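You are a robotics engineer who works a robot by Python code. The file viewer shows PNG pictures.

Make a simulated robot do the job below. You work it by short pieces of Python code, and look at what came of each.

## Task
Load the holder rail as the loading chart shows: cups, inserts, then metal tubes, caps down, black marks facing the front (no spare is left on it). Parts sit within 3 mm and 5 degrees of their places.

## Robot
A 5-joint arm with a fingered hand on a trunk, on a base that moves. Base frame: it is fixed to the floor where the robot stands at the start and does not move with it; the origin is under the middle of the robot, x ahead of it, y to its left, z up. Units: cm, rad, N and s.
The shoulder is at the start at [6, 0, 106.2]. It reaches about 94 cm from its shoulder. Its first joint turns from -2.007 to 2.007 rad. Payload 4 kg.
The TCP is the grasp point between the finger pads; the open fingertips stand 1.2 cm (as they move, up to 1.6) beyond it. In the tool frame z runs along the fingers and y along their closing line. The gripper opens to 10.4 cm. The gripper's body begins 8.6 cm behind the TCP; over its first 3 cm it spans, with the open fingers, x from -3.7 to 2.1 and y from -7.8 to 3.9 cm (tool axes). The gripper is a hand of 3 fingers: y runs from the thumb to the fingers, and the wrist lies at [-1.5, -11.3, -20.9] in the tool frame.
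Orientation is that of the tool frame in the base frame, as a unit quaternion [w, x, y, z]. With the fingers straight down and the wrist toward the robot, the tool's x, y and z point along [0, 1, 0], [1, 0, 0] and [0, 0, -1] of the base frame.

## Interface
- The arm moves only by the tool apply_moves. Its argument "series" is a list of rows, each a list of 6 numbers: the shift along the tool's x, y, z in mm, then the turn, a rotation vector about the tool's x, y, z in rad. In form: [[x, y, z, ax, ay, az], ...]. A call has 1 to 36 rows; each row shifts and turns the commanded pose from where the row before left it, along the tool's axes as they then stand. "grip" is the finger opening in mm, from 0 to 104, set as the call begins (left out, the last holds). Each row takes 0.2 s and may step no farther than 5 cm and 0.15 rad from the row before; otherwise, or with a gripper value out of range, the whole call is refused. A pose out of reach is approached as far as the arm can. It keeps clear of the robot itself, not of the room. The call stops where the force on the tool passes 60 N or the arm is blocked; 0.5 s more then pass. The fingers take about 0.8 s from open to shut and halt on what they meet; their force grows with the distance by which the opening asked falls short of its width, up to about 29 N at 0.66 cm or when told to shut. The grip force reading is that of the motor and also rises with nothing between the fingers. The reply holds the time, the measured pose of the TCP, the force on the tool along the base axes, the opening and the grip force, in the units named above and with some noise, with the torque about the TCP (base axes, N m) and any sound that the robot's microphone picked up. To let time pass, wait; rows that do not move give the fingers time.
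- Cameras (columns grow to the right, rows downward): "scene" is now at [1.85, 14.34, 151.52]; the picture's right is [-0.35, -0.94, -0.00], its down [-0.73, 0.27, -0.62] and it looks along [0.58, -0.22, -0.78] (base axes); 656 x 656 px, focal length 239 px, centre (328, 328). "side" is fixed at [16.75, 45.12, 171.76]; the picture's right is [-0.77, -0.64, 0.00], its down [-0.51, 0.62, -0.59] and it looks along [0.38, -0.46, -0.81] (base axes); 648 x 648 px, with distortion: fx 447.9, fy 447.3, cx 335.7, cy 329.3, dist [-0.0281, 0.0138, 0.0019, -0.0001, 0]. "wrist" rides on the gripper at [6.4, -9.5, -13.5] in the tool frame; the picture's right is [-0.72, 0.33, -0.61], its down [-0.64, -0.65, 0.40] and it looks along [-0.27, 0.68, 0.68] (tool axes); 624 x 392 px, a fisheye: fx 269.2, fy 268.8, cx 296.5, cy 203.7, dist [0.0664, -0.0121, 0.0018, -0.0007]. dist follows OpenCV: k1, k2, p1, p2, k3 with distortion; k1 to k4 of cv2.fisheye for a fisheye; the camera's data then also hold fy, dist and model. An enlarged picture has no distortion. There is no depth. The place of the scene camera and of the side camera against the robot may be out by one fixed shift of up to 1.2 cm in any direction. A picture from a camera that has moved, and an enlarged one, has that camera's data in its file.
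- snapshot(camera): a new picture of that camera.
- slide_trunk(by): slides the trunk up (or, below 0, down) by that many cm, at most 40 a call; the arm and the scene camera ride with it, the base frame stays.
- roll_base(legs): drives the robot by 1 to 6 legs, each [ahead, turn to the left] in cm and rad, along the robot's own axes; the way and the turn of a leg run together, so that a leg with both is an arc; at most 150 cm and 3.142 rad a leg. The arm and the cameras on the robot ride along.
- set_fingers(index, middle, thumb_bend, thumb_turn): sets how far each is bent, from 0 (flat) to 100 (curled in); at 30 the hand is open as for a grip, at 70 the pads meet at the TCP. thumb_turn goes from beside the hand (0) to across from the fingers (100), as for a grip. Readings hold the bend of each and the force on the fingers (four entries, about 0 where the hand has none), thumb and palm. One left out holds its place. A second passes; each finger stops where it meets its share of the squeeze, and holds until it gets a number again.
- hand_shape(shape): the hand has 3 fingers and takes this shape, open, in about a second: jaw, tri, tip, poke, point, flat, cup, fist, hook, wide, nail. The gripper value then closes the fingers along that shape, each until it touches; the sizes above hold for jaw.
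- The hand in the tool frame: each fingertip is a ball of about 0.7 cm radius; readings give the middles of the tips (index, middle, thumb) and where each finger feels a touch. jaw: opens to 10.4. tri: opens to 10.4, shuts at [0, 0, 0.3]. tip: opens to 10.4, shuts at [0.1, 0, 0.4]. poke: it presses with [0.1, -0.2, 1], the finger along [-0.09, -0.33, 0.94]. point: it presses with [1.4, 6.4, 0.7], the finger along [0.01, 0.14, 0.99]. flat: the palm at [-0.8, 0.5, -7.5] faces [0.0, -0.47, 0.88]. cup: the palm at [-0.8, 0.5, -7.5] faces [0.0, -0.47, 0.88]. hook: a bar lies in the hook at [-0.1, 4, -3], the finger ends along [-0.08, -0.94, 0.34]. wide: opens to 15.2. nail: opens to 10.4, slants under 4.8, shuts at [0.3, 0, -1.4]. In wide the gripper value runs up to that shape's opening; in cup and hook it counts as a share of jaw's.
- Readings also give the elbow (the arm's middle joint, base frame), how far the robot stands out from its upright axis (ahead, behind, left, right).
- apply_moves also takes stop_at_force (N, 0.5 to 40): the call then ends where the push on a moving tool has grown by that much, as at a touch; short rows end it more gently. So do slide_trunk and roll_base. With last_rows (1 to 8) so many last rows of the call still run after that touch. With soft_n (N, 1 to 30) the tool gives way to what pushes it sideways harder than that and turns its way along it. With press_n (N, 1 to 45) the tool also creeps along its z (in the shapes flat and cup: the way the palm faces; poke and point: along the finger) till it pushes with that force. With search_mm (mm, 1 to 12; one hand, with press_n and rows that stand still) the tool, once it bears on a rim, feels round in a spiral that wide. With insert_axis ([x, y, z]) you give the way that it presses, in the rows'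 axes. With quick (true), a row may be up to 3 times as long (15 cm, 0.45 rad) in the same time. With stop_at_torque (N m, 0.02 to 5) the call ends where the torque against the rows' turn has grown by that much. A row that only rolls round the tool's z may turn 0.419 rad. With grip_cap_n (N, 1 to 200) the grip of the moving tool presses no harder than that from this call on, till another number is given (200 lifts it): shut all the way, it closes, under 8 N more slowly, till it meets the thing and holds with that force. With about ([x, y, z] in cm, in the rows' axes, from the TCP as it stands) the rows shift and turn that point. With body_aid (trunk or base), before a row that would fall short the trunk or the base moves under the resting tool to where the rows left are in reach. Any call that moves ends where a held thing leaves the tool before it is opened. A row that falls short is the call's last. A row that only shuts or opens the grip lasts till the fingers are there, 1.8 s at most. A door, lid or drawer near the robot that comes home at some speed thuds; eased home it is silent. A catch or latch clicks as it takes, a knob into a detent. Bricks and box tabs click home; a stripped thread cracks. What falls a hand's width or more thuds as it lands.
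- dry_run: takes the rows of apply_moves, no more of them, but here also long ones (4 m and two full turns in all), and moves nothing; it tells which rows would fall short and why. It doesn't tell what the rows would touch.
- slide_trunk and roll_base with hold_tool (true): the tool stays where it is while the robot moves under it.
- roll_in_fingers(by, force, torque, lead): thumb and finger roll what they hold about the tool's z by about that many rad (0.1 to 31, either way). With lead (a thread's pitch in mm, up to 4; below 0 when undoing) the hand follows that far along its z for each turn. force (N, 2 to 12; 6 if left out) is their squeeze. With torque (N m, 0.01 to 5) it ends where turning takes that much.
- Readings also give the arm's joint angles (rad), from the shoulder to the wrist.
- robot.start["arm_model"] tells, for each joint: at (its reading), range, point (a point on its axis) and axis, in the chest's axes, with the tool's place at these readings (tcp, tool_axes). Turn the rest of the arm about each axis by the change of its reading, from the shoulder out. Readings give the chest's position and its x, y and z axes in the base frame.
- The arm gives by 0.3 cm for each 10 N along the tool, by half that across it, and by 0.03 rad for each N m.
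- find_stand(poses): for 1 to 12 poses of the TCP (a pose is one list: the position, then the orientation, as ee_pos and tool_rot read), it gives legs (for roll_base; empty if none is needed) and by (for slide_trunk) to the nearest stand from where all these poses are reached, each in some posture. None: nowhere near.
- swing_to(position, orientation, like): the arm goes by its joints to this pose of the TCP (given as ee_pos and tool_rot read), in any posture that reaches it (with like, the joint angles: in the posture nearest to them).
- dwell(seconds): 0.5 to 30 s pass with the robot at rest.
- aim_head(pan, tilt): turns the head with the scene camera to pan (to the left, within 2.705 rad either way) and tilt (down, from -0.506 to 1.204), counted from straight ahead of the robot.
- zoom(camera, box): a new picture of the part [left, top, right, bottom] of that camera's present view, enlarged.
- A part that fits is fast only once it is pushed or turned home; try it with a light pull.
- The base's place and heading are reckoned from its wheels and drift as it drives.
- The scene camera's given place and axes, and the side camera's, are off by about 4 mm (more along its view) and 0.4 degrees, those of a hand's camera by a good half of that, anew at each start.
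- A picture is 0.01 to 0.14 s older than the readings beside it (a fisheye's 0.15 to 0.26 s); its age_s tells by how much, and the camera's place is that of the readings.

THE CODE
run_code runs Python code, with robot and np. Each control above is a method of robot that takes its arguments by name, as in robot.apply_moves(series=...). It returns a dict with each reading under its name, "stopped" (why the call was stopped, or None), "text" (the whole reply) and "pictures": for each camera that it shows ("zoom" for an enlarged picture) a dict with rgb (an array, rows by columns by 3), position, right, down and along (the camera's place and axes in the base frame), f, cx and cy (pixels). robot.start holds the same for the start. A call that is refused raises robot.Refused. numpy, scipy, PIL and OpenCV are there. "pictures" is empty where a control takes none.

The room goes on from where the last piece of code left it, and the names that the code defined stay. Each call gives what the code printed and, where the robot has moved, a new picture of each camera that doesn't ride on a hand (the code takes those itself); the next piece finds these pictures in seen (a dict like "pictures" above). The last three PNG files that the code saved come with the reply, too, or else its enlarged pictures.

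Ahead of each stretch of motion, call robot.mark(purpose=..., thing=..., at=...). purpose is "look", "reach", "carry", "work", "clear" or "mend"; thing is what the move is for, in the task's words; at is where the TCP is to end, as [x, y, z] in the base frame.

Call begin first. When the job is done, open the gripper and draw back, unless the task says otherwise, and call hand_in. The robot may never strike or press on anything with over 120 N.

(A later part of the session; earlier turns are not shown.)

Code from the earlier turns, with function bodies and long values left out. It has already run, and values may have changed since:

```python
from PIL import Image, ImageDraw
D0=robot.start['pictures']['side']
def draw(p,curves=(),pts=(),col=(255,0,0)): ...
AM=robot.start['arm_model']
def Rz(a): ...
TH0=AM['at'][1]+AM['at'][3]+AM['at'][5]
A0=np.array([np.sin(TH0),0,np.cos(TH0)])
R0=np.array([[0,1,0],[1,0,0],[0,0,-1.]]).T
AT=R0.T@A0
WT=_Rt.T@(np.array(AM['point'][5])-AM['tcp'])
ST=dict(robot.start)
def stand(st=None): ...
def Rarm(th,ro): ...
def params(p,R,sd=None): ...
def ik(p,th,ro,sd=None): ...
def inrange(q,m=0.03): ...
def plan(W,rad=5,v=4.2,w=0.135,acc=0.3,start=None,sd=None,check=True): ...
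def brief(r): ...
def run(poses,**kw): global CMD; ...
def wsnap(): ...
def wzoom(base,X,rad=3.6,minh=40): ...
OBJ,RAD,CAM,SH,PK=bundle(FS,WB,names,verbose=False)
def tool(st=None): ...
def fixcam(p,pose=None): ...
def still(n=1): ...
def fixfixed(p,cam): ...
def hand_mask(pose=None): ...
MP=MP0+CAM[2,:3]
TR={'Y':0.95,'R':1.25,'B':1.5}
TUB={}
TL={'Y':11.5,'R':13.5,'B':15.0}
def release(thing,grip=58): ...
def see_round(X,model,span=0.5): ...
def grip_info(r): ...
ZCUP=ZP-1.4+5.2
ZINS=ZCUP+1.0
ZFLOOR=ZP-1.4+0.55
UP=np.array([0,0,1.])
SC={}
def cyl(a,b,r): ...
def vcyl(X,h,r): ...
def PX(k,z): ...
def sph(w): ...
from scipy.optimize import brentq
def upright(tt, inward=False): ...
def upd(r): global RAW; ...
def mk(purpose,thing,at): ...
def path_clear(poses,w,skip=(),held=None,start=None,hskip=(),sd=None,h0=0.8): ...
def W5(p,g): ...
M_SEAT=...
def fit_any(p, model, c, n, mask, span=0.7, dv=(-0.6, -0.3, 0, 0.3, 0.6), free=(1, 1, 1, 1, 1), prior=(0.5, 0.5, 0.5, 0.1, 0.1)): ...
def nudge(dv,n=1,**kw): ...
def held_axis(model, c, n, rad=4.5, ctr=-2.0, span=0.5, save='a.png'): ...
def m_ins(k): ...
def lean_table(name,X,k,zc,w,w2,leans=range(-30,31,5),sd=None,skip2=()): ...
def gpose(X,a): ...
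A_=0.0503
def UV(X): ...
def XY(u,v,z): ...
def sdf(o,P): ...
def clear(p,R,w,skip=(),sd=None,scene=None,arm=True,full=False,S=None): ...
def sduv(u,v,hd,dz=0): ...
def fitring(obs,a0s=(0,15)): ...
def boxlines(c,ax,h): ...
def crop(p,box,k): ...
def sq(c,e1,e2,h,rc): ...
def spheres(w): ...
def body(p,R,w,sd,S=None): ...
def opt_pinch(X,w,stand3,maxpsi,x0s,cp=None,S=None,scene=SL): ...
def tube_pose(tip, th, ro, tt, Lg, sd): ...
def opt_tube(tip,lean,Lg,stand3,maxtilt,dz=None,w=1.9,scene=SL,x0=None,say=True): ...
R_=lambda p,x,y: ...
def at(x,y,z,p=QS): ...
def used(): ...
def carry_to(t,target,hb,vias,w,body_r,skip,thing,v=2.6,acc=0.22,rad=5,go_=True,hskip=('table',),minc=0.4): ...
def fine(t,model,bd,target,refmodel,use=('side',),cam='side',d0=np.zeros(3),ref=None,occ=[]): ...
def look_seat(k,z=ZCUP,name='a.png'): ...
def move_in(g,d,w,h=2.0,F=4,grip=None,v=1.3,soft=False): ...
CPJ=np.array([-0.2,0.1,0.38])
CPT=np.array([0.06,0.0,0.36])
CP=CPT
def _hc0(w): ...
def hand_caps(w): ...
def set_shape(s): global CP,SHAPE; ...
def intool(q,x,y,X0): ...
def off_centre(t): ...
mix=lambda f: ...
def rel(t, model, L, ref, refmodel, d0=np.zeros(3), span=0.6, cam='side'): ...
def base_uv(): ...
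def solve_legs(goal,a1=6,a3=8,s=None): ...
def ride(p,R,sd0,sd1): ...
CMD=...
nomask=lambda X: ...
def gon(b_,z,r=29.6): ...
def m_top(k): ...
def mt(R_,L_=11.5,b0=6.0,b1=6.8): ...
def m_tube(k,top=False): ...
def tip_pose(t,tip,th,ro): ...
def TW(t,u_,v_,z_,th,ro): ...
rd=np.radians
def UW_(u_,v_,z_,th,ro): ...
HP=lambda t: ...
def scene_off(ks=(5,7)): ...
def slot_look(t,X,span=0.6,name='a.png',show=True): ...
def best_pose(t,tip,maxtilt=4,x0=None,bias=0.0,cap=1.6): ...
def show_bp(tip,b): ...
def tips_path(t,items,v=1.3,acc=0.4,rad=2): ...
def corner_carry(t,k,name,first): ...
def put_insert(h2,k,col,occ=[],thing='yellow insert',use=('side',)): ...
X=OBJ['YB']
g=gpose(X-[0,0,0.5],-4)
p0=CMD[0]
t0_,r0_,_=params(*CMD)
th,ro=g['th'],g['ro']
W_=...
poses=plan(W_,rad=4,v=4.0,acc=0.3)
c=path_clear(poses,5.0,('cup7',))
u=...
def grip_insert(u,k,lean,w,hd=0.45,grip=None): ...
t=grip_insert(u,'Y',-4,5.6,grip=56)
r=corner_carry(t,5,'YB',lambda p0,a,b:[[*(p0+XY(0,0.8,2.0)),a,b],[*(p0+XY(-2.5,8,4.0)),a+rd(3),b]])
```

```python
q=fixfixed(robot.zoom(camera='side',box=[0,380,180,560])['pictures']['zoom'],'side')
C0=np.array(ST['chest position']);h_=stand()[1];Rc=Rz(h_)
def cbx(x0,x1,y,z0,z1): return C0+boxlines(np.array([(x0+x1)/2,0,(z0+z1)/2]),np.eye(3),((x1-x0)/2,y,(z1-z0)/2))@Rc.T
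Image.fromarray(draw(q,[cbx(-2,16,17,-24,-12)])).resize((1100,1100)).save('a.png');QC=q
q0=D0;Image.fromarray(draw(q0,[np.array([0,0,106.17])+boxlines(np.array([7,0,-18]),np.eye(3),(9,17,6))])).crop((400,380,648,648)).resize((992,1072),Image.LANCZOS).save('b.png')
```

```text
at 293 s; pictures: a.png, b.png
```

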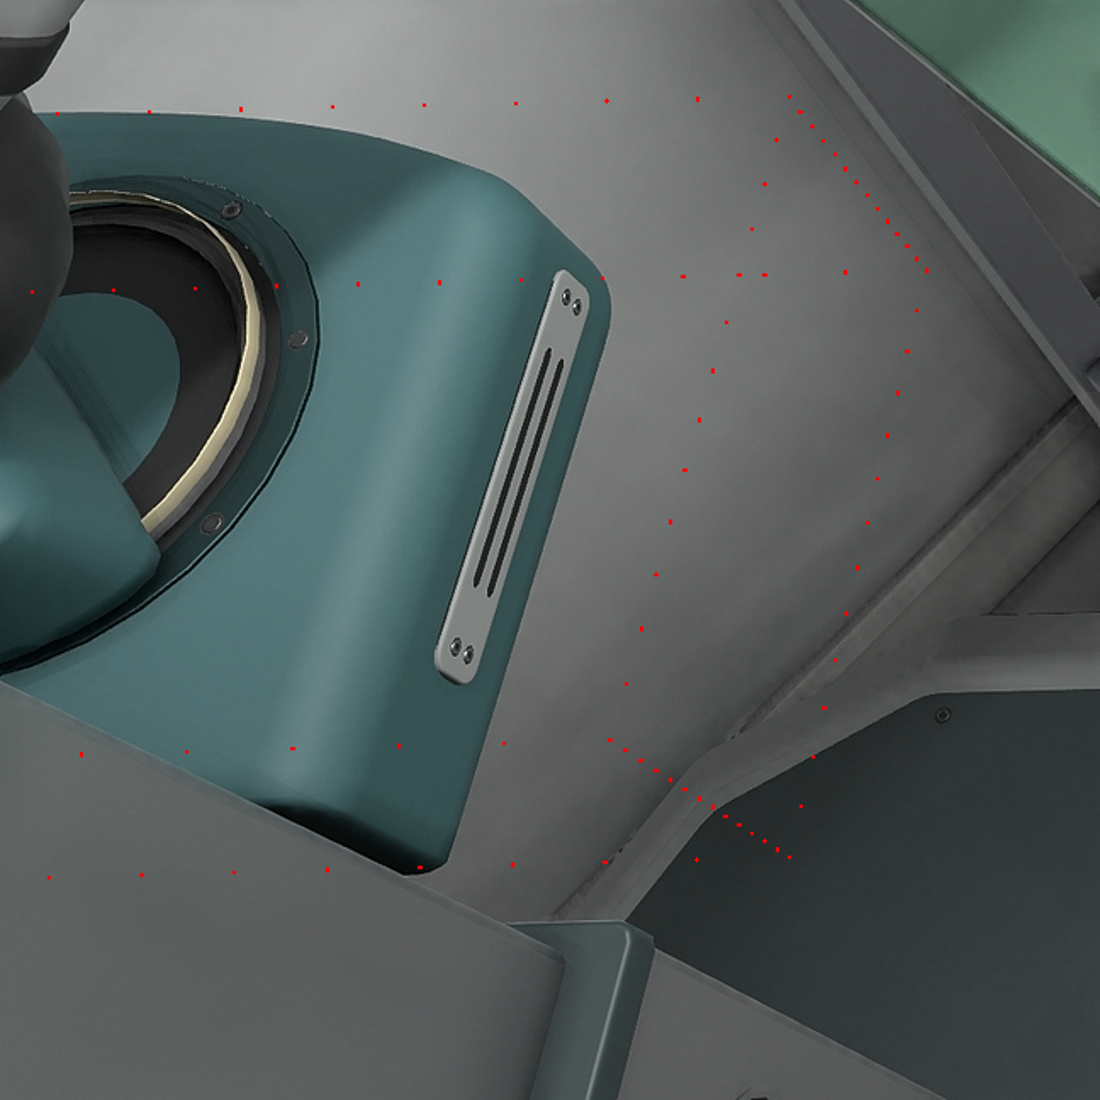

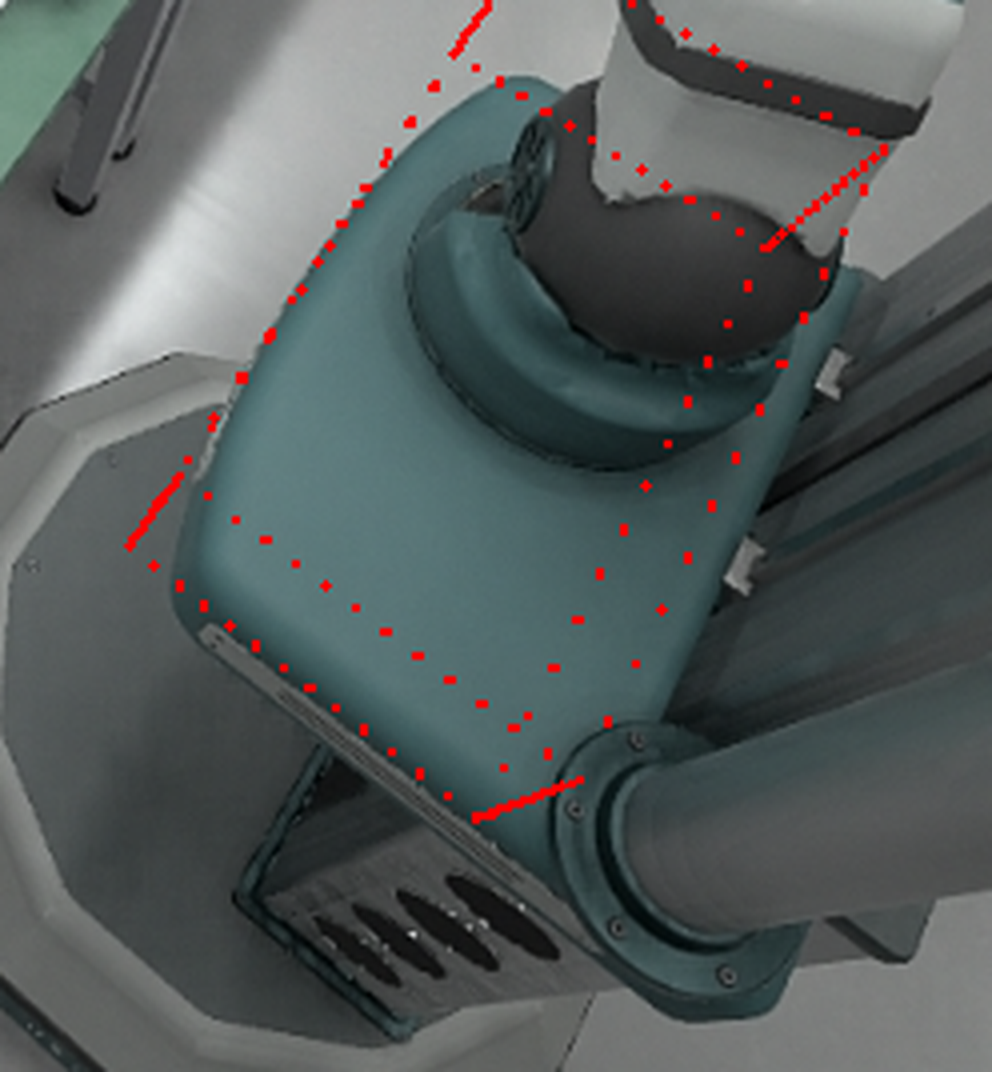

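```python
import inspect
np.set_printoptions(precision=2,suppress=True,linewidth=170)
print(list(SC.keys()))
print({k:v for k,v in TUB.items()})
print(OBJ)
print(CP,CPT,CPJ,TH0,A0,AT,R0,WT,MP)
```

```text
['table', 'blue table', 'wall', 'rail', 'chart', 'mat', 'pipes', 'pipes2', 'P1', 'P2', 'P3', 'P4', 'P5', 'P6', 'P7', 'cup4', 'cup5', 'cup6', 'cup7', 'IR2', 'IB1', 'IB2', 'IB3', 'IY1', 'Y2', 'Y3', 'R1', 'R2', 'R3', 'B1', 'B2', 'B3', 'cup2', 'cup3', 'cup1', 'strutL', 'strutR', 'foot', 'Y1']
{'Y1': {'c': array([61.28, 15.17, 89.67]), 't': array([-0., -0., -1.]), 'end': array([61.28, 15.17, 95.42])}, 'Y2': {'c': array([54.51, 19.56, 84.87]), 't': array([ 0.22, -0.98,  0.  ]), 'end': array([53.24, 25.17, 84.87])}, 'Y3': {'c': array([ 54.95, -32.24,  84.87]), 't': array([-1.  ,  0.01,  0.  ]), 'end': array([ 60.64, -32.3 ,  84.87])}, 'R1': {'c': array([65.21, 29.24, 85.17]), 't': array([1.  , 0.05, 0.  ]), 'end': array([58.47, 28.93, 85.17])}, 'R2': {'c': array([ 58.12, -22.07,  85.17]), 't': array([ 0.62, -0.79,  0.  ]), 'end': array([ 53.93, -16.73,  85.17])}, 'R3': {'c': array([ 42.78, -26.29,  85.59]), 't': array([-1.  , -0.04,  0.  ]), 'end': array([ 49.52, -26.04,  85.59])}, 'B1': {'c': array([ 54.04, -11.03,  85.42]), 't': array([ 0.51, -0.86,  0.  ]), 'end': array([50.18, -4.58, 85.42])}, 'B2': {'c': array([39.87,  8.82, 85.84]), 't': array([-1.  , -0.05,  0.  ]), 'end': array([47.36,  9.18, 85.84])}, 'B3': {'c': array([41.05, -6.37, 85.84]), 't': array([-1.  , -0.04,  0.  ]), 'end': array([48.54, -6.03, 85.84])}}
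{'C1': array([61.43, 23.8 , 89.12]), 'C2': array([41.68, 27.03, 89.12]), 'C3': array([59.2 ,  8.81, 89.12]), 'C4': array([51.7 ,  8.63, 89.12]), 'C5': array([50.73,  0.92, 89.12]), 'C6': array([ 76.57, -31.17,  89.12]), 'C7': array([97.9 , 23.42, 89.12]), 'IR2': array([ 43.11, -33.34,  88.3 ]), 'IB1': array([61.23, 15.12, 88.3 ]), 'IB2': array([ 50.87, -12.25,  88.3 ]), 'IB3': array([ 65.46, -32.13,  88.3 ]), 'IY1': array([ 57.81, -26.51,  88.3 ]), 'P1': array([70.09, 18.1 , 87.14]), 'P2': array([70.43, 11.54, 87.14]), 'P3': array([70.76,  4.97, 87.14]), 'P4': array([71.09, -1.6 , 87.14]), 'P5': array([71.42, -8.17, 87.14]), 'P6': array([ 71.75, -14.74,  87.14]), 'P7': array([ 72.07, -21.31,  87.14]), 'IR1': array([93.54, 29.94, 88.3 ]), 'YA': array([97.29, 24.81, 88.3 ]), 'YB': array([98.34, 17.08, 88.3 ])}
[-0.2   0.1   0.38] [0.06 0.   0.36] [-0.2   0.1   0.38] 2.49564 [ 0.6  0.  -0.8] [0.  0.6 0.8] [[ 0.  1.  0.]
 [ 1.  0.  0.]
 [ 0.  0. -1.]] [ -1.51 -11.34 -20.92] [  6.36  -9.43 -13.55]
at 293 s; pictures: none, as the robot has not moved
```

```python
SC['cup5']=vcyl(PX(5,ZINS),6.2,2.2)
r=release('yellow insert',50);grip_info(r)
print(np.degrees(params(*CMD)),stand())
for k in (3,4):
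    print('pocket',k);lean_table('IB2',OBJ['IB2']-[0,0,0.45],k,ZINS-0.45,5.6,5.0,leans=range(-30,31,10))
look_seat(5,ZINS)
```

```text
t 293.9 stop None p [73.32, -6.74, 91.77] F [0.1, 0.5, 0.2] T [0.0, 0.0, -0.01] w 4.92 gf 0.0
[[0.58, 3.25, 0.32], [-1.1, 3.26, 0.34], [-0.01, -3.32, 0.29]] [0.0, 0.0, 0.0, 0.0, 0.0, 0.0] None
[142.35   7.29  -0.  ] (array([ 73.67,  57.97, 114.12]), -0.8531015712405583)
pocket 3
-30 [134.  44.] pick (0.33, 'B1', (0.0, -3.5, 0.3)) | place (1.46, 'cup4', (0.6, 3.2, 0.4))
-20 [139.  31.] pick (0.29, 'B1', (0.0, -3.5, 0.3)) | place (1.02, 'cup4', (0.6, 3.2, 0.4))
-10 [142.  16.] pick (0.26, 'B1', (0.0, -3.5, 0.3)) | place (0.67, 'cup4', (0.6, 3.2, 0.4))
0 [143.   0.] pick (0.26, 'B1', (0.0, -3.5, 0.3)) | place (0.55, 'cup2', (0.0, -3.2, 0.3))
10 [142. -16.] pick (0.4, 'B1', (0.0, -3.5, 0.3)) | place (0.43, 'cup2', (0.0, -3.2, 0.3))
20 [139. -31.] pick (0.68, 'B1', (0.0, -3.5, 0.3)) | place (0.62, 'cup2', (0.0, -3.2, 0.3))
30 [134. -44.] pick (1.01, 'B1', (0.0, -3.5, 0.3)) | place (0.87, 'cup2', (0.0, -3.4, -0.1))
pocket 4
-30 [134.  44.] pick (0.33, 'B1', (0.0, -3.5, 0.3)) | place (1.19, 'cup5', (0.6, 3.2, 0.4))
-20 [139.  31.] pick (0.29, 'B1', (0.0, -3.5, 0.3)) | place (0.72, 'cup5', (0.7, 3.4, 0.1))
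-10 [142.  16.] pick (0.26, 'B1', (0.0, -3.5, 0.3)) | place (0.22, 'cup5', (0.7, 3.6, -0.2))
0 [143.   0.] pick (0.26, 'B1', (0.0, -3.5, 0.3)) | place (0.11, 'cup5', (0.7, 3.8, -0.6))
10 [142. -16.] pick (0.4, 'B1', (0.0, -3.5, 0.3)) | place (0.18, 'cup5', (-1.2, 3.6, -0.2))
20 [139. -31.] pick (0.68, 'B1', (0.0, -3.5, 0.3)) | place (0.3, 'cup5', (-1.2, 3.6, -0.2))
30 [134. -44.] pick (1.01, 'B1', (0.0, -3.5, 0.3)) | place (0.67, 'cup5', (-1.1, 3.4, 0.1))
at 294 s; pictures: scene, side, a.png
```

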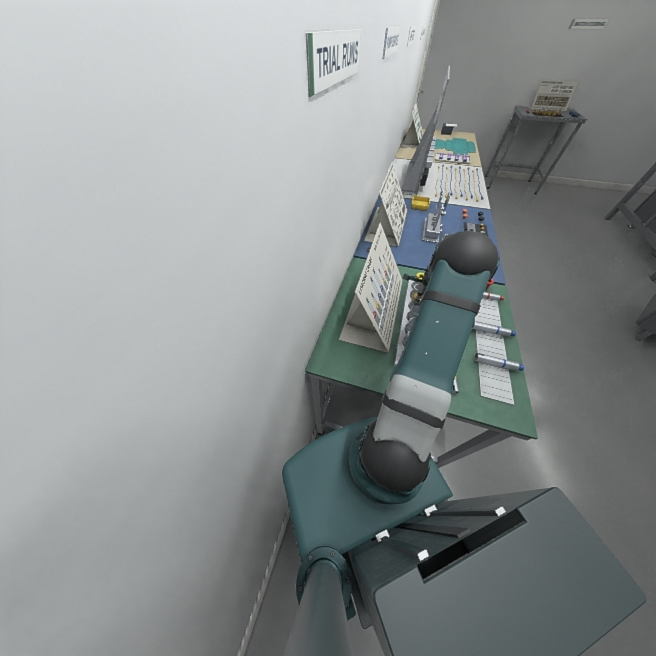

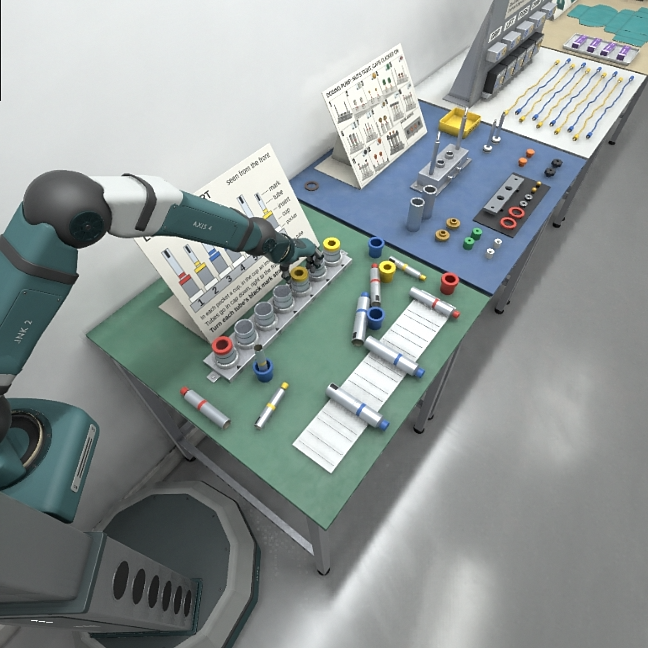

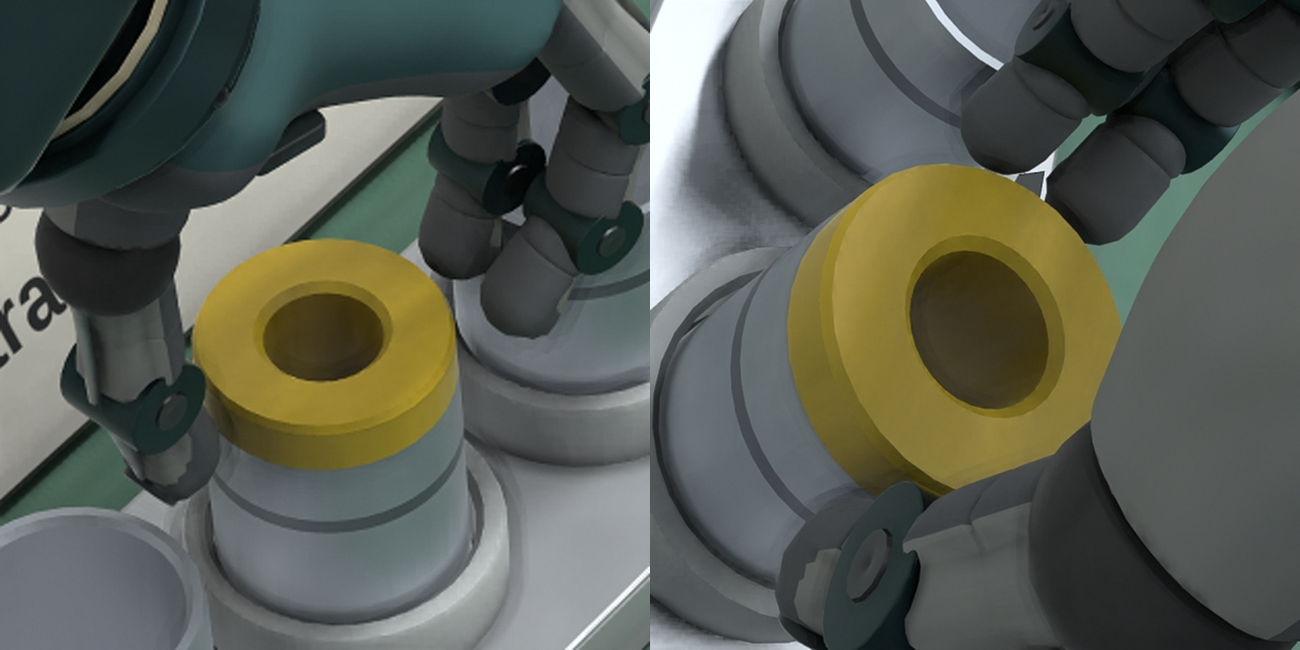

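```python
set_shape('tip')
ST2={k:v for k,v in SC.items() if k not in('IR2','IB2','IB3','IY1')}
for k in range(1,8): ST2['cup%d'%k]=vcyl(PX(k,ZINS),6.2,2.2)
def Rgrasp(t,phi,psi,s):
    t=np.array(t,float);t/=np.linalg.norm(t);dn=np.array([0,0,-1.]);ph,ps=np.radians([phi,psi])
    # x = s(cos t - sin d), z = sin t + cos d, y = z x x
    y0=s*np.cross(dn,t);y=np.cos(ps)*y0-np.sin(ps)*dn;d=np.cos(ps)*dn+np.sin(ps)*y0
    z=np.sin(ph)*t+np.cos(ph)*d;x=np.cross(y,z);return np.stack([x,y,z],1)
def gpt(n,a):
    T=TUB[n];L=TL[n[0]];return T['c']+T['t']*(L/2-a)
GA={'Y':6.9,'R':7.4,'B':8.0}
for n in ['Y2','Y3','R1','R2','R3','B1','B2','B3']:
    X=gpt(n,GA[n[0]]);w=2*TR[n[0]]+1.3
    for s in (1,-1):
        out=[]
        for phi in (-20,0,15,30,40,50):
            R=Rgrasp(TUB[n]['t'],phi,0,s);p=X-R@CP;c=clear(p,R,w,(n,),scene=ST2,arm=False);a=R@AT
            out.append('%d: az%.0f %.2f %s'%(phi,np.degrees(np.arctan2(a[1],a[0])-A_),c[0],c[1][:5]))
        print(n,UV(X).round(1)[:2],s,' | '.join(out))
set_shape('jaw')
print(AM['range'])
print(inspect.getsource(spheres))
```

```text
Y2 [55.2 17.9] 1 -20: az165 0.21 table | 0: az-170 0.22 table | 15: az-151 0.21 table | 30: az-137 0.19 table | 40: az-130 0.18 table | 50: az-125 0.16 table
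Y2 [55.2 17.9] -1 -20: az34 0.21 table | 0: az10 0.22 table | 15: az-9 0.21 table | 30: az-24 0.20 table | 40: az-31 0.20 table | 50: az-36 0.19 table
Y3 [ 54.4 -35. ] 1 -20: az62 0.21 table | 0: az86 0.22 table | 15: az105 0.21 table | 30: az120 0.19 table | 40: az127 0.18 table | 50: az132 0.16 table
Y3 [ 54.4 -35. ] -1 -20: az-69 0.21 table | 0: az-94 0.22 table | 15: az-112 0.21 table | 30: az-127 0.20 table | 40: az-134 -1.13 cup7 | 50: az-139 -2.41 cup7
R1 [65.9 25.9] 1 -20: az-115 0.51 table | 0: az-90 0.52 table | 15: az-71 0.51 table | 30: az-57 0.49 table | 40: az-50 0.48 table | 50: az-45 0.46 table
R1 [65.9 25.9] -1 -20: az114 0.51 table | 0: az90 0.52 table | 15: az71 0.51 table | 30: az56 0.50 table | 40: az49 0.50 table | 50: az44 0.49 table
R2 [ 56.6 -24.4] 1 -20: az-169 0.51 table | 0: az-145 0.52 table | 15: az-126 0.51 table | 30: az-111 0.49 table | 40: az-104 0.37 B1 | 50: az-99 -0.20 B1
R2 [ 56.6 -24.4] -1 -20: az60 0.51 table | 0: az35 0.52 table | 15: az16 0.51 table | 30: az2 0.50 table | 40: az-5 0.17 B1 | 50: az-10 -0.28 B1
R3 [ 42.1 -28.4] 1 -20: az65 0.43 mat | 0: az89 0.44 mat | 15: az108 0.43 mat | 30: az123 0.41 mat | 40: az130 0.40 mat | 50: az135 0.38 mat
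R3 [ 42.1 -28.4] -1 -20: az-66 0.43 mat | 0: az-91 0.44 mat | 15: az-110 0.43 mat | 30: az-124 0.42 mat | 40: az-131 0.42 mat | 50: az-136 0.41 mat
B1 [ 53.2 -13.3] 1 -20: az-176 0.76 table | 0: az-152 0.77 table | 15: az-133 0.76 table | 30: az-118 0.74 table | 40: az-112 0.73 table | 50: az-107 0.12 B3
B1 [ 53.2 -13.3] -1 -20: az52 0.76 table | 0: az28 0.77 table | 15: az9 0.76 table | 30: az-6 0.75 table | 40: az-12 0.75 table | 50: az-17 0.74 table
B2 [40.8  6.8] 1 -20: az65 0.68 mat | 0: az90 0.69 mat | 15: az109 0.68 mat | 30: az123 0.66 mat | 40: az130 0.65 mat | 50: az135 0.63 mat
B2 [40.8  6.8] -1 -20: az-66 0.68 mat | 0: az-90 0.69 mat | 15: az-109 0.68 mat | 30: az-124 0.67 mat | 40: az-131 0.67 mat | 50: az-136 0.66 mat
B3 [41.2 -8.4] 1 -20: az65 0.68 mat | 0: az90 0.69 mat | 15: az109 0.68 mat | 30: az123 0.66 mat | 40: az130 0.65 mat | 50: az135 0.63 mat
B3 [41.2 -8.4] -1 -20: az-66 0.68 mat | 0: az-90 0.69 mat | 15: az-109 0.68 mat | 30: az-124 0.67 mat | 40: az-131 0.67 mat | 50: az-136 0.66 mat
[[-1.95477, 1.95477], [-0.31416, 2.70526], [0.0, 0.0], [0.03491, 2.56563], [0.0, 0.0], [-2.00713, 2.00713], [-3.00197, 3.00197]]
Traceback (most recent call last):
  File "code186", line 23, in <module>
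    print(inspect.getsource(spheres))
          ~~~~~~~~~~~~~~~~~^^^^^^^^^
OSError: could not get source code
at 294 s; pictures: none, as the robot has not moved
```

```python
set_shape('tip')
COL=dict(zip(range(1,8),'RYBBYRY'))
def tube_obj(k): return vcyl(PX(k,ZFLOOR+TL[COL[k]]),TL[COL[k]],TR[COL[k]])
def Rplace(phi,s,az):
    tt=np.array([s*np.cos(np.radians(phi)),0,np.sin(np.radians(phi))]);th,ro=upright(tt);return Rz(np.radians(az)+A_)@Rarm(th,ro),th,ro
k=4
for s in (1,-1):
  for phi in (0,15,30,38):
    for az in (-25,0,25,45):
        R,th,ro=Rplace(phi,s,az);o=[]
        for col,ga in(('Y',7.2),('B',8.0)):
            X=PX(k,ZFLOOR+ga);p=X-R@CP;w=2*TR[col]+1.0
            S0={a:b for a,b in ST2.items() if a[:3] in('cup','rai','tab','cha','wal')}
            c0=clear(p,R,w,(),scene=S0,arm=False)
            cl=clear(p,R,w,(),scene={'L':vcyl(PX(3,ZFLOOR+15),15,1.5)},arm=False);cr=clear(p,R,w,(),scene={'R':vcyl(PX(5,ZFLOOR+15),15,1.5)},arm=False)
            o.append('%s base %.2f %s L %.2f R %.2f'%(col,c0[0],c0[1],cl[0],cr[0]))
        cam=p+R@MP;wr=p+R@WT
        print('s',s,'phi',phi,'az',az,'th %.0f ro %.0f'%(np.degrees(th),np.degrees(ro)),' | '.join(o),'cam',(UV(cam)-UV(X)).round(0),'wr',(UV(wr)-UV(X)).round(0))
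set_shape('jaw')
```

```text
s 1 phi 0 az -25 th 90 ro -90 Y base -0.63 cup3 L -2.27 R 3.66 | B base 0.14 cup3 L -2.27 R 3.60 cam [-15.   8.  -6.] wr [-20.  13.   2.]
s 1 phi 0 az 0 th 90 ro -90 Y base -0.34 cup3 L -1.36 R 2.79 | B base 0.43 cup3 L -1.62 R 2.47 cam [-17.   1.  -6.] wr [-24.   4.   2.]
s 1 phi 0 az 25 th 90 ro -90 Y base 0.44 cup3 L 0.69 R 2.00 | B base 0.98 cup3 L 0.34 R 1.70 cam [-16.  -6.  -6.] wr [-23.  -7.   2.]
s 1 phi 0 az 45 th 90 ro -90 Y base 0.75 cup4 L 1.65 R 1.01 | B base 1.50 cup5 L 1.33 R 0.58 cam [-12. -11.  -6.] wr [-20. -14.   2.]
s 1 phi 15 az -25 th 102 ro -81 Y base 0.79 cup4 L -2.22 R 3.68 | B base 1.64 cup4 L -2.22 R 3.63 cam [-15.   9.  -2.] wr [-19.  13.   7.]
s 1 phi 15 az 0 th 102 ro -81 Y base 0.79 cup4 L -1.42 R 2.80 | B base 1.64 cup4 L -1.69 R 2.50 cam [-18.   2.  -2.] wr [-23.   3.   7.]
s 1 phi 15 az 25 th 102 ro -81 Y base 0.79 cup4 L 0.64 R 2.00 | B base 1.62 cup3 L 0.30 R 1.71 cam [-17.  -6.  -2.] wr [-22.  -7.   7.]
s 1 phi 15 az 45 th 102 ro -81 Y base 0.79 cup4 L 1.62 R 1.03 | B base 1.64 cup4 L 1.29 R 0.61 cam [-14. -11.  -2.] wr [-19. -14.   7.]
s 1 phi 30 az -25 th 114 ro -71 Y base 0.79 cup4 L -2.20 R 3.78 | B base 1.65 cup4 L -2.20 R 3.76 cam [-15.  10.   1.] wr [-18.  12.  12.]
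s 1 phi 30 az 0 th 114 ro -71 Y base 0.79 cup4 L -1.52 R 2.88 | B base 1.65 cup4 L -1.76 R 2.61 cam [-18.   3.   1.] wr [-21.   3.  12.]
s 1 phi 30 az 25 th 114 ro -71 Y base 0.79 cup4 L 0.37 R 2.05 | B base 1.65 cup4 L 0.08 R 1.77 cam [-17.  -5.   1.] wr [-20.  -6.  12.]
s 1 phi 30 az 45 th 114 ro -71 Y base 0.79 cup4 L 1.43 R 1.10 | B base 1.65 cup4 L 1.06 R 0.69 cam [-15. -10.   1.] wr [-17. -13.  12.]
s 1 phi 38 az -25 th 119 ro -65 Y base 0.79 cup4 L -2.47 R 3.87 | B base 1.65 cup4 L -2.06 R 3.87 cam [-14.  10.   4.] wr [-16.  11.  14.]
s 1 phi 38 az 0 th 119 ro -65 Y base 0.79 cup4 L -1.59 R 2.96 | B base 1.65 cup4 L -1.80 R 2.71 cam [-17.   3.   4.] wr [-19.   3.  14.]
s 1 phi 38 az 25 th 119 ro -65 Y base 0.79 cup4 L -0.01 R 2.09 | B base 1.65 cup4 L -0.15 R 1.83 cam [-17.  -4.   4.] wr [-19.  -6.  14.]
s 1 phi 38 az 45 th 119 ro -65 Y base 0.79 cup4 L 1.27 R 1.16 | B base 1.65 cup4 L 0.88 R 0.76 cam [-15. -10.   4.] wr [-16. -12.  14.]
s -1 phi 0 az -25 th 90 ro 90 Y base 0.42 cup4 L 1.99 R 0.69 | B base 0.90 cup4 L 1.70 R 0.35 cam [-16.   6.   6.] wr [-23.   7.  -2.]
s -1 phi 0 az 0 th 90 ro 90 Y base -0.86 cup5 L 2.78 R -1.35 | B base -0.09 cup5 L 2.47 R -1.62 cam [-17.  -1.   6.] wr [-24.  -4.  -2.]
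s -1 phi 0 az 25 th 90 ro 90 Y base -1.16 cup5 L 3.66 R -2.28 | B base -0.47 cup5 L 3.60 R -2.28 cam [-15.  -8.   6.] wr [-20. -13.  -2.]
s -1 phi 0 az 45 th 90 ro 90 Y base -1.19 cup5 L 4.41 R -0.49 | B base -1.09 cup5 L 4.54 R -0.49 cam [-11. -12.   6.] wr [-14. -20.  -2.]
s -1 phi 15 az -25 th 102 ro 81 Y base 0.73 cup4 L 2.02 R 0.55 | B base 1.59 cup4 L 1.72 R 0.24 cam [-14.   7.  10.] wr [-23.   6.   4.]
s -1 phi 15 az 0 th 102 ro 81 Y base 0.21 cup5 L 2.82 R -1.31 | B base 1.01 cup5 L 2.52 R -1.56 cam [-15.   0.  10.] wr [-24.  -4.   4.]
s -1 phi 15 az 25 th 102 ro 81 Y base 0.21 cup5 L 3.71 R -2.29 | B base 1.01 cup5 L 3.66 R -2.29 cam [-14.  -6.  10.] wr [-20. -14.   4.]
s -1 phi 15 az 45 th 102 ro 81 Y base 0.35 cup5 L 4.46 R -0.80 | B base 1.11 cup5 L 4.59 R -0.80 cam [-11. -11.  10.] wr [-14. -19.   4.]
s -1 phi 30 az -25 th 114 ro 71 Y base 0.75 cup4 L 2.08 R -0.02 | B base 1.61 cup4 L 1.79 R -0.19 cam [-11.   7.  12.] wr [-22.   6.   9.]
s -1 phi 30 az 0 th 114 ro 71 Y base 0.75 cup4 L 2.93 R -1.28 | B base 1.61 cup4 L 2.66 R -1.47 cam [-13.   1.  12.] wr [-22.  -4.   9.]
s -1 phi 30 az 25 th 114 ro 71 Y base 0.75 cup4 L 3.83 R -1.96 | B base 1.61 cup4 L 3.81 R -1.96 cam [-12.  -4.  12.] wr [-18. -13.   9.]
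s -1 phi 30 az 45 th 114 ro 71 Y base 0.75 cup4 L 4.58 R -1.54 | B base 1.61 cup4 L 4.74 R -1.54 cam [-10.  -8.  12.] wr [-13. -18.   9.]
s -1 phi 38 az -25 th 119 ro 65 Y base 0.76 cup4 L 2.14 R -0.34 | B base 1.62 cup4 L 1.86 R -0.56 cam [-10.   7.  14.] wr [-20.   5.  12.]
s -1 phi 38 az 0 th 119 ro 65 Y base 0.76 cup4 L 3.02 R -1.24 | B base 1.62 cup4 L 2.78 R -1.38 cam [-12.   2.  14.] wr [-21.  -4.  12.]
s -1 phi 38 az 25 th 119 ro 65 Y base 0.76 cup4 L 3.94 R -2.33 | B base 1.62 cup4 L 3.94 R -2.33 cam [-11.  -3.  14.] wr [-17. -12.  12.]
s -1 phi 38 az 45 th 119 ro 65 Y base 0.76 cup4 L 4.68 R -2.08 | B base 1.62 cup4 L 4.86 R -2.08 cam [-10.  -7.  14.] wr [-12. -17.  12.]
at 294 s; pictures: none, as the robot has not moved
```

```python
set_shape('tip')
S=sph(2.0);print(len(S));
for s in (1,-1):
  for col in 'YRB':
    o=[]
    for phi in (30,38,45,52,60,70):
        w=2*TR[col];S=sph(w);tt=np.array([s*np.cos(np.radians(phi)),0,np.sin(np.radians(phi))])
        ob=cyl(CP+tt*GA[col],CP-tt*(TL[col]-GA[col]),TR[col]);m=S[:,2]<-1.8;d=sdf(ob,S[m,:3])-S[m,3];i=d.argmin();o.append('%d: %.2f %s'%(phi,d[i],S[m][i,:3].round(1)))
    print(s,col,' | '.join(o))
def opts(n,sd,maxpsi=12,ga=None,scene=None,show=True):
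    X=gpt(n,ga or GA[n[0]]);t=TUB[n]['t'];out=[]
    sh=sd[0]
    for s in (1,-1):
        for psi in (0,-4,4,-8,8,-12,12):
            if abs(psi)>maxpsi: continue
            def f(phi):
                R=Rgrasp(t,phi,psi,s);p=X-R@CP;return params(p,R,sd)[2]
            g=np.arange(-25,71,5.0);v=[f(x) for x in g]
            for i in range(len(g)-1):
                if v[i]*v[i+1]<0:
                    phi=brentq(f,g[i],g[i+1]);R=Rgrasp(t,phi,psi,s);p=X-R@CP;th,ro,_=params(p,R,sd);q=ik(p,th,ro,sd)
                    if inrange(q): out.append(dict(n=n,s=s,psi=psi,phi=phi,p=p,R=R,th=th,ro=ro,q=q,c=clear(p,R,2*TR[n[0]]+1.3,(n,),sd,scene or ST2)))
    if show: print(n,' | '.join('s%d psi%d phi%.0f th%.0f ro%.0f %.2f %s'%(o['s'],o['psi'],o['phi'],np.degrees(o['th']),np.degrees(o['ro']),o['c'][0],o['c'][1][:4]) for o in out if abs(o['psi']) in (0,8)))
    return out
for b in [(22,-5,0,24),(22,-5,0,32),(2,-22,0,5),(2,-28,0,5)]:
    print(b);sd=sduv(*b)
    for n in ['Y2','Y3','R1','R2','R3','B1','B2','B3']: opts(n,sd)
set_shape('jaw')
```

```text
145
1 Y 30: 0.63 [-1.   0.4 -3. ] | 38: 0.26 [-1.   0.4 -3. ] | 45: -0.09 [-1.   0.4 -3. ] | 52: -0.46 [-1.   0.4 -3. ] | 60: -0.88 [-1.   0.4 -3. ] | 70: -1.36 [-1.   0.2 -3.3]
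1 R 30: 0.31 [-1.   0.4 -3. ] | 38: -0.06 [-1.   0.4 -3. ] | 45: -0.42 [-1.   0.4 -3. ] | 52: -0.79 [-1.   0.4 -3. ] | 60: -1.21 [-1.   0.4 -3. ] | 70: -1.69 [-1.   0.2 -3.3]
1 B 30: 0.06 [-1.   0.4 -3. ] | 38: -0.31 [-1.   0.4 -3. ] | 45: -0.67 [-1.   0.4 -3. ] | 52: -1.04 [-1.   0.4 -3. ] | 60: -1.46 [-1.   0.4 -3. ] | 70: -1.94 [-1.   0.2 -3.3]
-1 Y 30: 1.68 [-1.   0.4 -3. ] | 38: 1.54 [-1.   0.4 -3. ] | 45: 1.37 [-1.   0.4 -3. ] | 52: 1.16 [-1.   0.4 -3. ] | 60: 0.86 [-1.   0.4 -3. ] | 70: 0.43 [-1.   0.4 -3. ]
-1 R 30: 1.36 [-1.   0.4 -3. ] | 38: 1.22 [-1.   0.4 -3. ] | 45: 1.05 [-1.   0.4 -3. ] | 52: 0.84 [-1.   0.4 -3. ] | 60: 0.54 [-1.   0.4 -3. ] | 70: 0.11 [-1.   0.4 -3. ]
-1 B 30: 1.11 [-1.   0.4 -3. ] | 38: 0.97 [-1.   0.4 -3. ] | 45: 0.80 [-1.   0.4 -3. ] | 52: 0.59 [-1.   0.4 -3. ] | 60: 0.29 [-1.   0.4 -3. ] | 70: -0.14 [-1.   0.4 -3. ]
(22, -5, 0, 24)
Y2 s1 psi0 phi34 th228 ro-132 0.19 tabl | s1 psi-8 phi27 th218 ro-133 -0.08 tabl | s1 psi8 phi39 th238 ro-133 -0.14 tabl | s-1 psi0 phi-20 th138 ro32 0.21 tabl | s-1 psi-8 phi-17 th147 ro31 -0.09 tabl | s-1 psi8 phi-24 th130 ro31 -0.12 tabl
Y3 s1 psi-8 phi54 th237 ro-106 -0.06 tabl
R1 s-1 psi0 phi55 th117 ro-67 0.49 tabl | s-1 psi-8 phi45 th130 ro-66 0.13 tabl | s-1 psi8 phi62 th107 ro-66 -0.31 tabl
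R2 
R3 s1 psi0 phi39 th232 ro-126 0.40 mat | s1 psi-8 phi32 th221 ro-127 0.10 mat | s1 psi8 phi45 th242 ro-127 0.03 mat | s-1 psi0 phi-20 th138 ro32 0.43 mat | s-1 psi-8 phi-16 th147 ro31 0.09 mat | s-1 psi8 phi-24 th130 ro31 0.06 mat
B1 s-1 psi0 phi42 th127 ro-56 0.74 tabl | s-1 psi-8 phi34 th138 ro-55 0.35 tabl
B2 
B3 
(22, -5, 0, 32)
Y2 s1 psi0 phi34 th228 ro-132 0.19 tabl | s1 psi-8 phi27 th218 ro-133 -0.08 tabl | s1 psi8 phi39 th238 ro-133 -0.14 tabl | s-1 psi0 phi-20 th138 ro32 0.21 tabl | s-1 psi-8 phi-17 th147 ro31 -0.09 tabl | s-1 psi8 phi-24 th130 ro31 -0.12 tabl
Y3 
R1 s-1 psi0 phi55 th117 ro-67 0.49 tabl | s-1 psi-8 phi45 th130 ro-66 0.13 tabl | s-1 psi8 phi62 th107 ro-66 -0.31 tabl
R2 
R3 s1 psi0 phi39 th232 ro-126 0.40 mat | s1 psi-8 phi32 th221 ro-127 0.10 mat | s1 psi8 phi45 th242 ro-127 0.03 mat | s-1 psi0 phi-20 th138 ro32 0.43 mat | s-1 psi-8 phi-16 th147 ro31 0.09 mat | s-1 psi8 phi-24 th130 ro31 0.06 mat
B1 s-1 psi0 phi42 th127 ro-56 0.74 tabl | s-1 psi-8 phi34 th138 ro-55 0.35 tabl
B2 
B3 
(2, -22, 0, 5)
Y2 s-1 psi0 phi-23 th137 ro35 0.20 tabl | s-1 psi-8 phi-18 th147 ro34 -0.09 tabl
Y3 
R1 s-1 psi0 phi57 th116 ro-68 0.49 tabl | s-1 psi-8 phi46 th129 ro-67 0.13 tabl | s-1 psi8 phi64 th105 ro-67 -0.87 tabl
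R2 s-1 psi0 phi33 th132 ro-48 0.50 tabl | s-1 psi-8 phi27 th142 ro-47 0.14 tabl | s-1 psi8 phi39 th122 ro-47 0.19 tabl
R3 
B1 s1 psi0 phi-13 th219 ro159 0.76 tabl | s1 psi-8 phi-11 th211 ro159 0.36 tabl | s1 psi8 phi-16 th227 ro159 0.39 tabl | s-1 psi0 phi13 th141 ro-22 0.76 tabl | s-1 psi-8 phi11 th149 ro-21 0.36 tabl | s-1 psi8 phi16 th133 ro-21 0.39 tabl
B2 
B3 
(2, -28, 0, 5)
Y2 s-1 psi-8 phi-22 th145 ro40 -0.09 tabl
Y3 
R1 s-1 psi0 phi49 th122 ro-62 0.49 tabl | s-1 psi-8 phi40 th134 ro-61 0.13 tabl | s-1 psi8 phi56 th111 ro-61 0.19 tabl
R2 s1 psi-8 phi-23 th216 ro138 0.14 tabl | s-1 psi0 phi25 th136 ro-38 0.50 tabl | s-1 psi-8 phi21 th145 ro-38 0.14 tabl | s-1 psi8 phi30 th127 ro-38 0.19 tabl
R3 
B1 s1 psi0 phi-7 th218 ro169 0.77 tabl | s1 psi-8 phi-5 th209 ro169 0.37 tabl | s1 psi8 phi-8 th226 ro169 0.39 tabl | s-1 psi0 phi8 th142 ro-13 0.76 tabl | s-1 psi-8 phi7 th150 ro-13 0.37 tabl | s-1 psi8 phi10 th134 ro-13 0.39 tabl
B2 s-1 psi-8 phi42 th228 ro116 0.27 mat
B3
at 294 s; pictures: none, as the robot has not moved
```

```python
set_shape('tip')
def show(n,b,psis=(0,-4,-8,-12),**kw):
    o=opts(n,sduv(*b),show=False,**kw)
    print(b,n,' | '.join('s%d psi%d phi%.0f th%.0f ro%.0f q5 %.0f el %.0f %.2f %s'%(x['s'],x['psi'],x['phi'],np.degrees(x['th']),np.degrees(x['ro']),np.degrees(x['q'][5]),np.degrees(x['q'][3]),x['c'][0],x['c'][1][:4]) for x in o if x['psi'] in psis))
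for v in (-24,-28,-32,-38):
    for dz in (5,15,25):
        u=36.5-np.sqrt(max(0,34.0**2-(v+37.2)**2)) if v>-37.2 else 2.5
        show('B2',(round(u,1),v,0,dz))
for b in [(24,-5.5,-25,24),(24,-5.5,-25,32),(22,-6.3,-40,24),(22,-6.3,-40,32),(18,-8.7,-40,24),(12,-13.7,-40,24)]:
    show('B2',b)
set_shape('jaw')
```

```text
(5.2, -24, 0, 5) B2 s-1 psi0 phi55 th243 ro113 q5 113 el 61 0.66 mat | s-1 psi-4 phi51 th237 ro113 q5 104 el 68 0.46 mat | s-1 psi-8 phi45 th230 ro114 q5 96 el 76 0.26 mat | s-1 psi-12 phi39 th223 ro116 q5 86 el 83 0.07 mat
(5.2, -24, 0, 15) B2 s-1 psi0 phi55 th243 ro113 q5 110 el 49 0.66 mat | s-1 psi-4 phi51 th237 ro113 q5 100 el 59 0.46 mat | s-1 psi-8 phi45 th230 ro114 q5 90 el 69 0.26 mat | s-1 psi-12 phi39 th223 ro116 q5 79 el 78 0.07 mat
(5.2, -24, 0, 25) B2 s-1 psi-4 phi51 th237 ro113 q5 101 el 39 0.46 mat | s-1 psi-8 phi45 th230 ro114 q5 88 el 55 0.26 mat | s-1 psi-12 phi39 th223 ro116 q5 76 el 67 0.07 mat
(3.8, -28, 0, 5) B2 s-1 psi-4 phi44 th232 ro119 q5 105 el 60 0.46 mat | s-1 psi-8 phi39 th226 ro119 q5 96 el 68 0.27 mat | s-1 psi-12 phi34 th219 ro121 q5 87 el 76 0.07 mat
(3.8, -28, 0, 15) B2 s-1 psi0 phi48 th238 ro118 q5 112 el 38 0.66 mat | s-1 psi-4 phi44 th232 ro119 q5 101 el 51 0.46 mat | s-1 psi-8 phi39 th226 ro119 q5 91 el 61 0.27 mat | s-1 psi-12 phi34 th219 ro121 q5 80 el 71 0.07 mat
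(3.8, -28, 0, 25) B2 s-1 psi-4 phi44 th232 ro119 q5 105 el 26 0.46 mat | s-1 psi-8 phi39 th226 ro119 q5 90 el 46 0.27 mat | s-1 psi-12 phi34 th219 ro121 q5 77 el 59 0.07 mat
(2.9, -32, 0, 5) B2 s1 psi-12 phi-25 th147 ro-48 q5 -7 el 122 0.08 mat | s-1 psi-4 phi39 th228 ro124 q5 108 el 50 0.47 mat | s-1 psi-8 phi34 th223 ro124 q5 99 el 59 0.27 mat | s-1 psi-12 phi30 th217 ro125 q5 90 el 68 0.07 mat
(2.9, -32, 0, 15) B2 s1 psi-12 phi-25 th147 ro-48 q5 -19 el 118 0.08 mat | s-1 psi-4 phi39 th228 ro124 q5 105 el 39 0.47 mat | s-1 psi-8 phi34 th223 ro124 q5 93 el 52 0.27 mat | s-1 psi-12 phi30 th217 ro125 q5 83 el 63 0.07 mat
(2.9, -32, 0, 25) B2 s1 psi-12 phi-25 th147 ro-48 q5 -27 el 109 0.08 mat | s-1 psi-8 phi34 th223 ro124 q5 95 el 33 0.27 mat | s-1 psi-12 phi30 th217 ro125 q5 81 el 50 0.07 mat
(2.5, -38, 0, 5) B2 s1 psi-8 phi-25 th143 ro-44 q5 -7 el 114 0.27 mat | s1 psi-12 phi-22 th148 ro-43 q5 1 el 110 0.08 mat | s-1 psi-8 phi29 th219 ro131 q5 105 el 42 0.27 mat | s-1 psi-12 phi25 th213 ro132 q5 94 el 53 0.08 mat
(2.5, -38, 0, 15) B2 s1 psi-8 phi-25 th143 ro-44 q5 -18 el 110 0.27 mat | s1 psi-12 phi-22 th148 ro-43 q5 -9 el 106 0.08 mat | s-1 psi-8 phi29 th219 ro131 q5 102 el 31 0.27 mat | s-1 psi-12 phi25 th213 ro132 q5 89 el 47 0.08 mat
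(2.5, -38, 0, 25) B2 s1 psi-8 phi-25 th143 ro-44 q5 -24 el 101 0.27 mat | s1 psi-12 phi-22 th148 ro-43 q5 -16 el 98 0.08 mat | s-1 psi-12 phi25 th213 ro132 q5 91 el 26 0.08 mat
(24, -5.5, -25, 24) B2 s-1 psi0 phi50 th239 ro117 q5 59 el 107 0.66 mat | s-1 psi-4 phi45 th233 ro117 q5 51 el 112 0.46 mat | s-1 psi-8 phi40 th226 ro119 q5 42 el 118 0.27 mat | s-1 psi-12 phi34 th219 ro120 q5 32 el 124 0.07 mat
(24, -5.5, -25, 32) B2 s1 psi-8 phi-24 th144 ro-42 q5 -89 el 138 0.27 mat | s1 psi-12 phi-21 th149 ro-42 q5 -80 el 139 0.08 mat | s-1 psi0 phi50 th239 ro117 q5 58 el 94 0.66 mat | s-1 psi-4 phi45 th233 ro117 q5 49 el 100 0.46 mat | s-1 psi-8 phi40 th226 ro119 q5 39 el 107 0.27 mat | s-1 psi-12 phi34 th219 ro120 q5 29 el 113 0.07 mat
(22, -6.3, -40, 24) B2 s-1 psi0 phi54 th242 ro114 q5 69 el 97 0.66 mat | s-1 psi-4 phi49 th236 ro114 q5 60 el 103 0.46 mat | s-1 psi-8 phi43 th229 ro115 q5 51 el 110 0.26 mat | s-1 psi-12 phi37 th222 ro117 q5 41 el 116 0.07 mat
(22, -6.3, -40, 32) B2 s1 psi-12 phi-23 th148 ro-46 q5 -76 el 137 0.08 mat | s-1 psi0 phi54 th242 ro114 q5 68 el 84 0.66 mat | s-1 psi-4 phi49 th236 ro114 q5 59 el 91 0.46 mat | s-1 psi-8 phi43 th229 ro115 q5 49 el 98 0.26 mat | s-1 psi-12 phi37 th222 ro117 q5 38 el 105 0.07 mat
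(18, -8.7, -40, 24) B2 s-1 psi0 phi63 th249 ro107 q5 85 el 79 -0.16 Y2 | s-1 psi-4 phi58 th242 ro108 q5 76 el 87 0.46 mat | s-1 psi-8 phi51 th234 ro109 q5 65 el 95 0.26 mat | s-1 psi-12 phi43 th226 ro112 q5 54 el 104 0.07 mat
(12, -13.7, -40, 24) B2 s-1 psi0 phi64 th249 ro107 q5 101 el 56 -0.22 Y2 | s-1 psi-4 phi58 th242 ro107 q5 90 el 66 0.46 mat | s-1 psi-8 phi51 th234 ro109 q5 79 el 76 0.26 mat | s-1 psi-12 phi43 th226 ro111 q5 67 el 86 0.07 mat
at 294 s; pictures: none, as the robot has not moved
```

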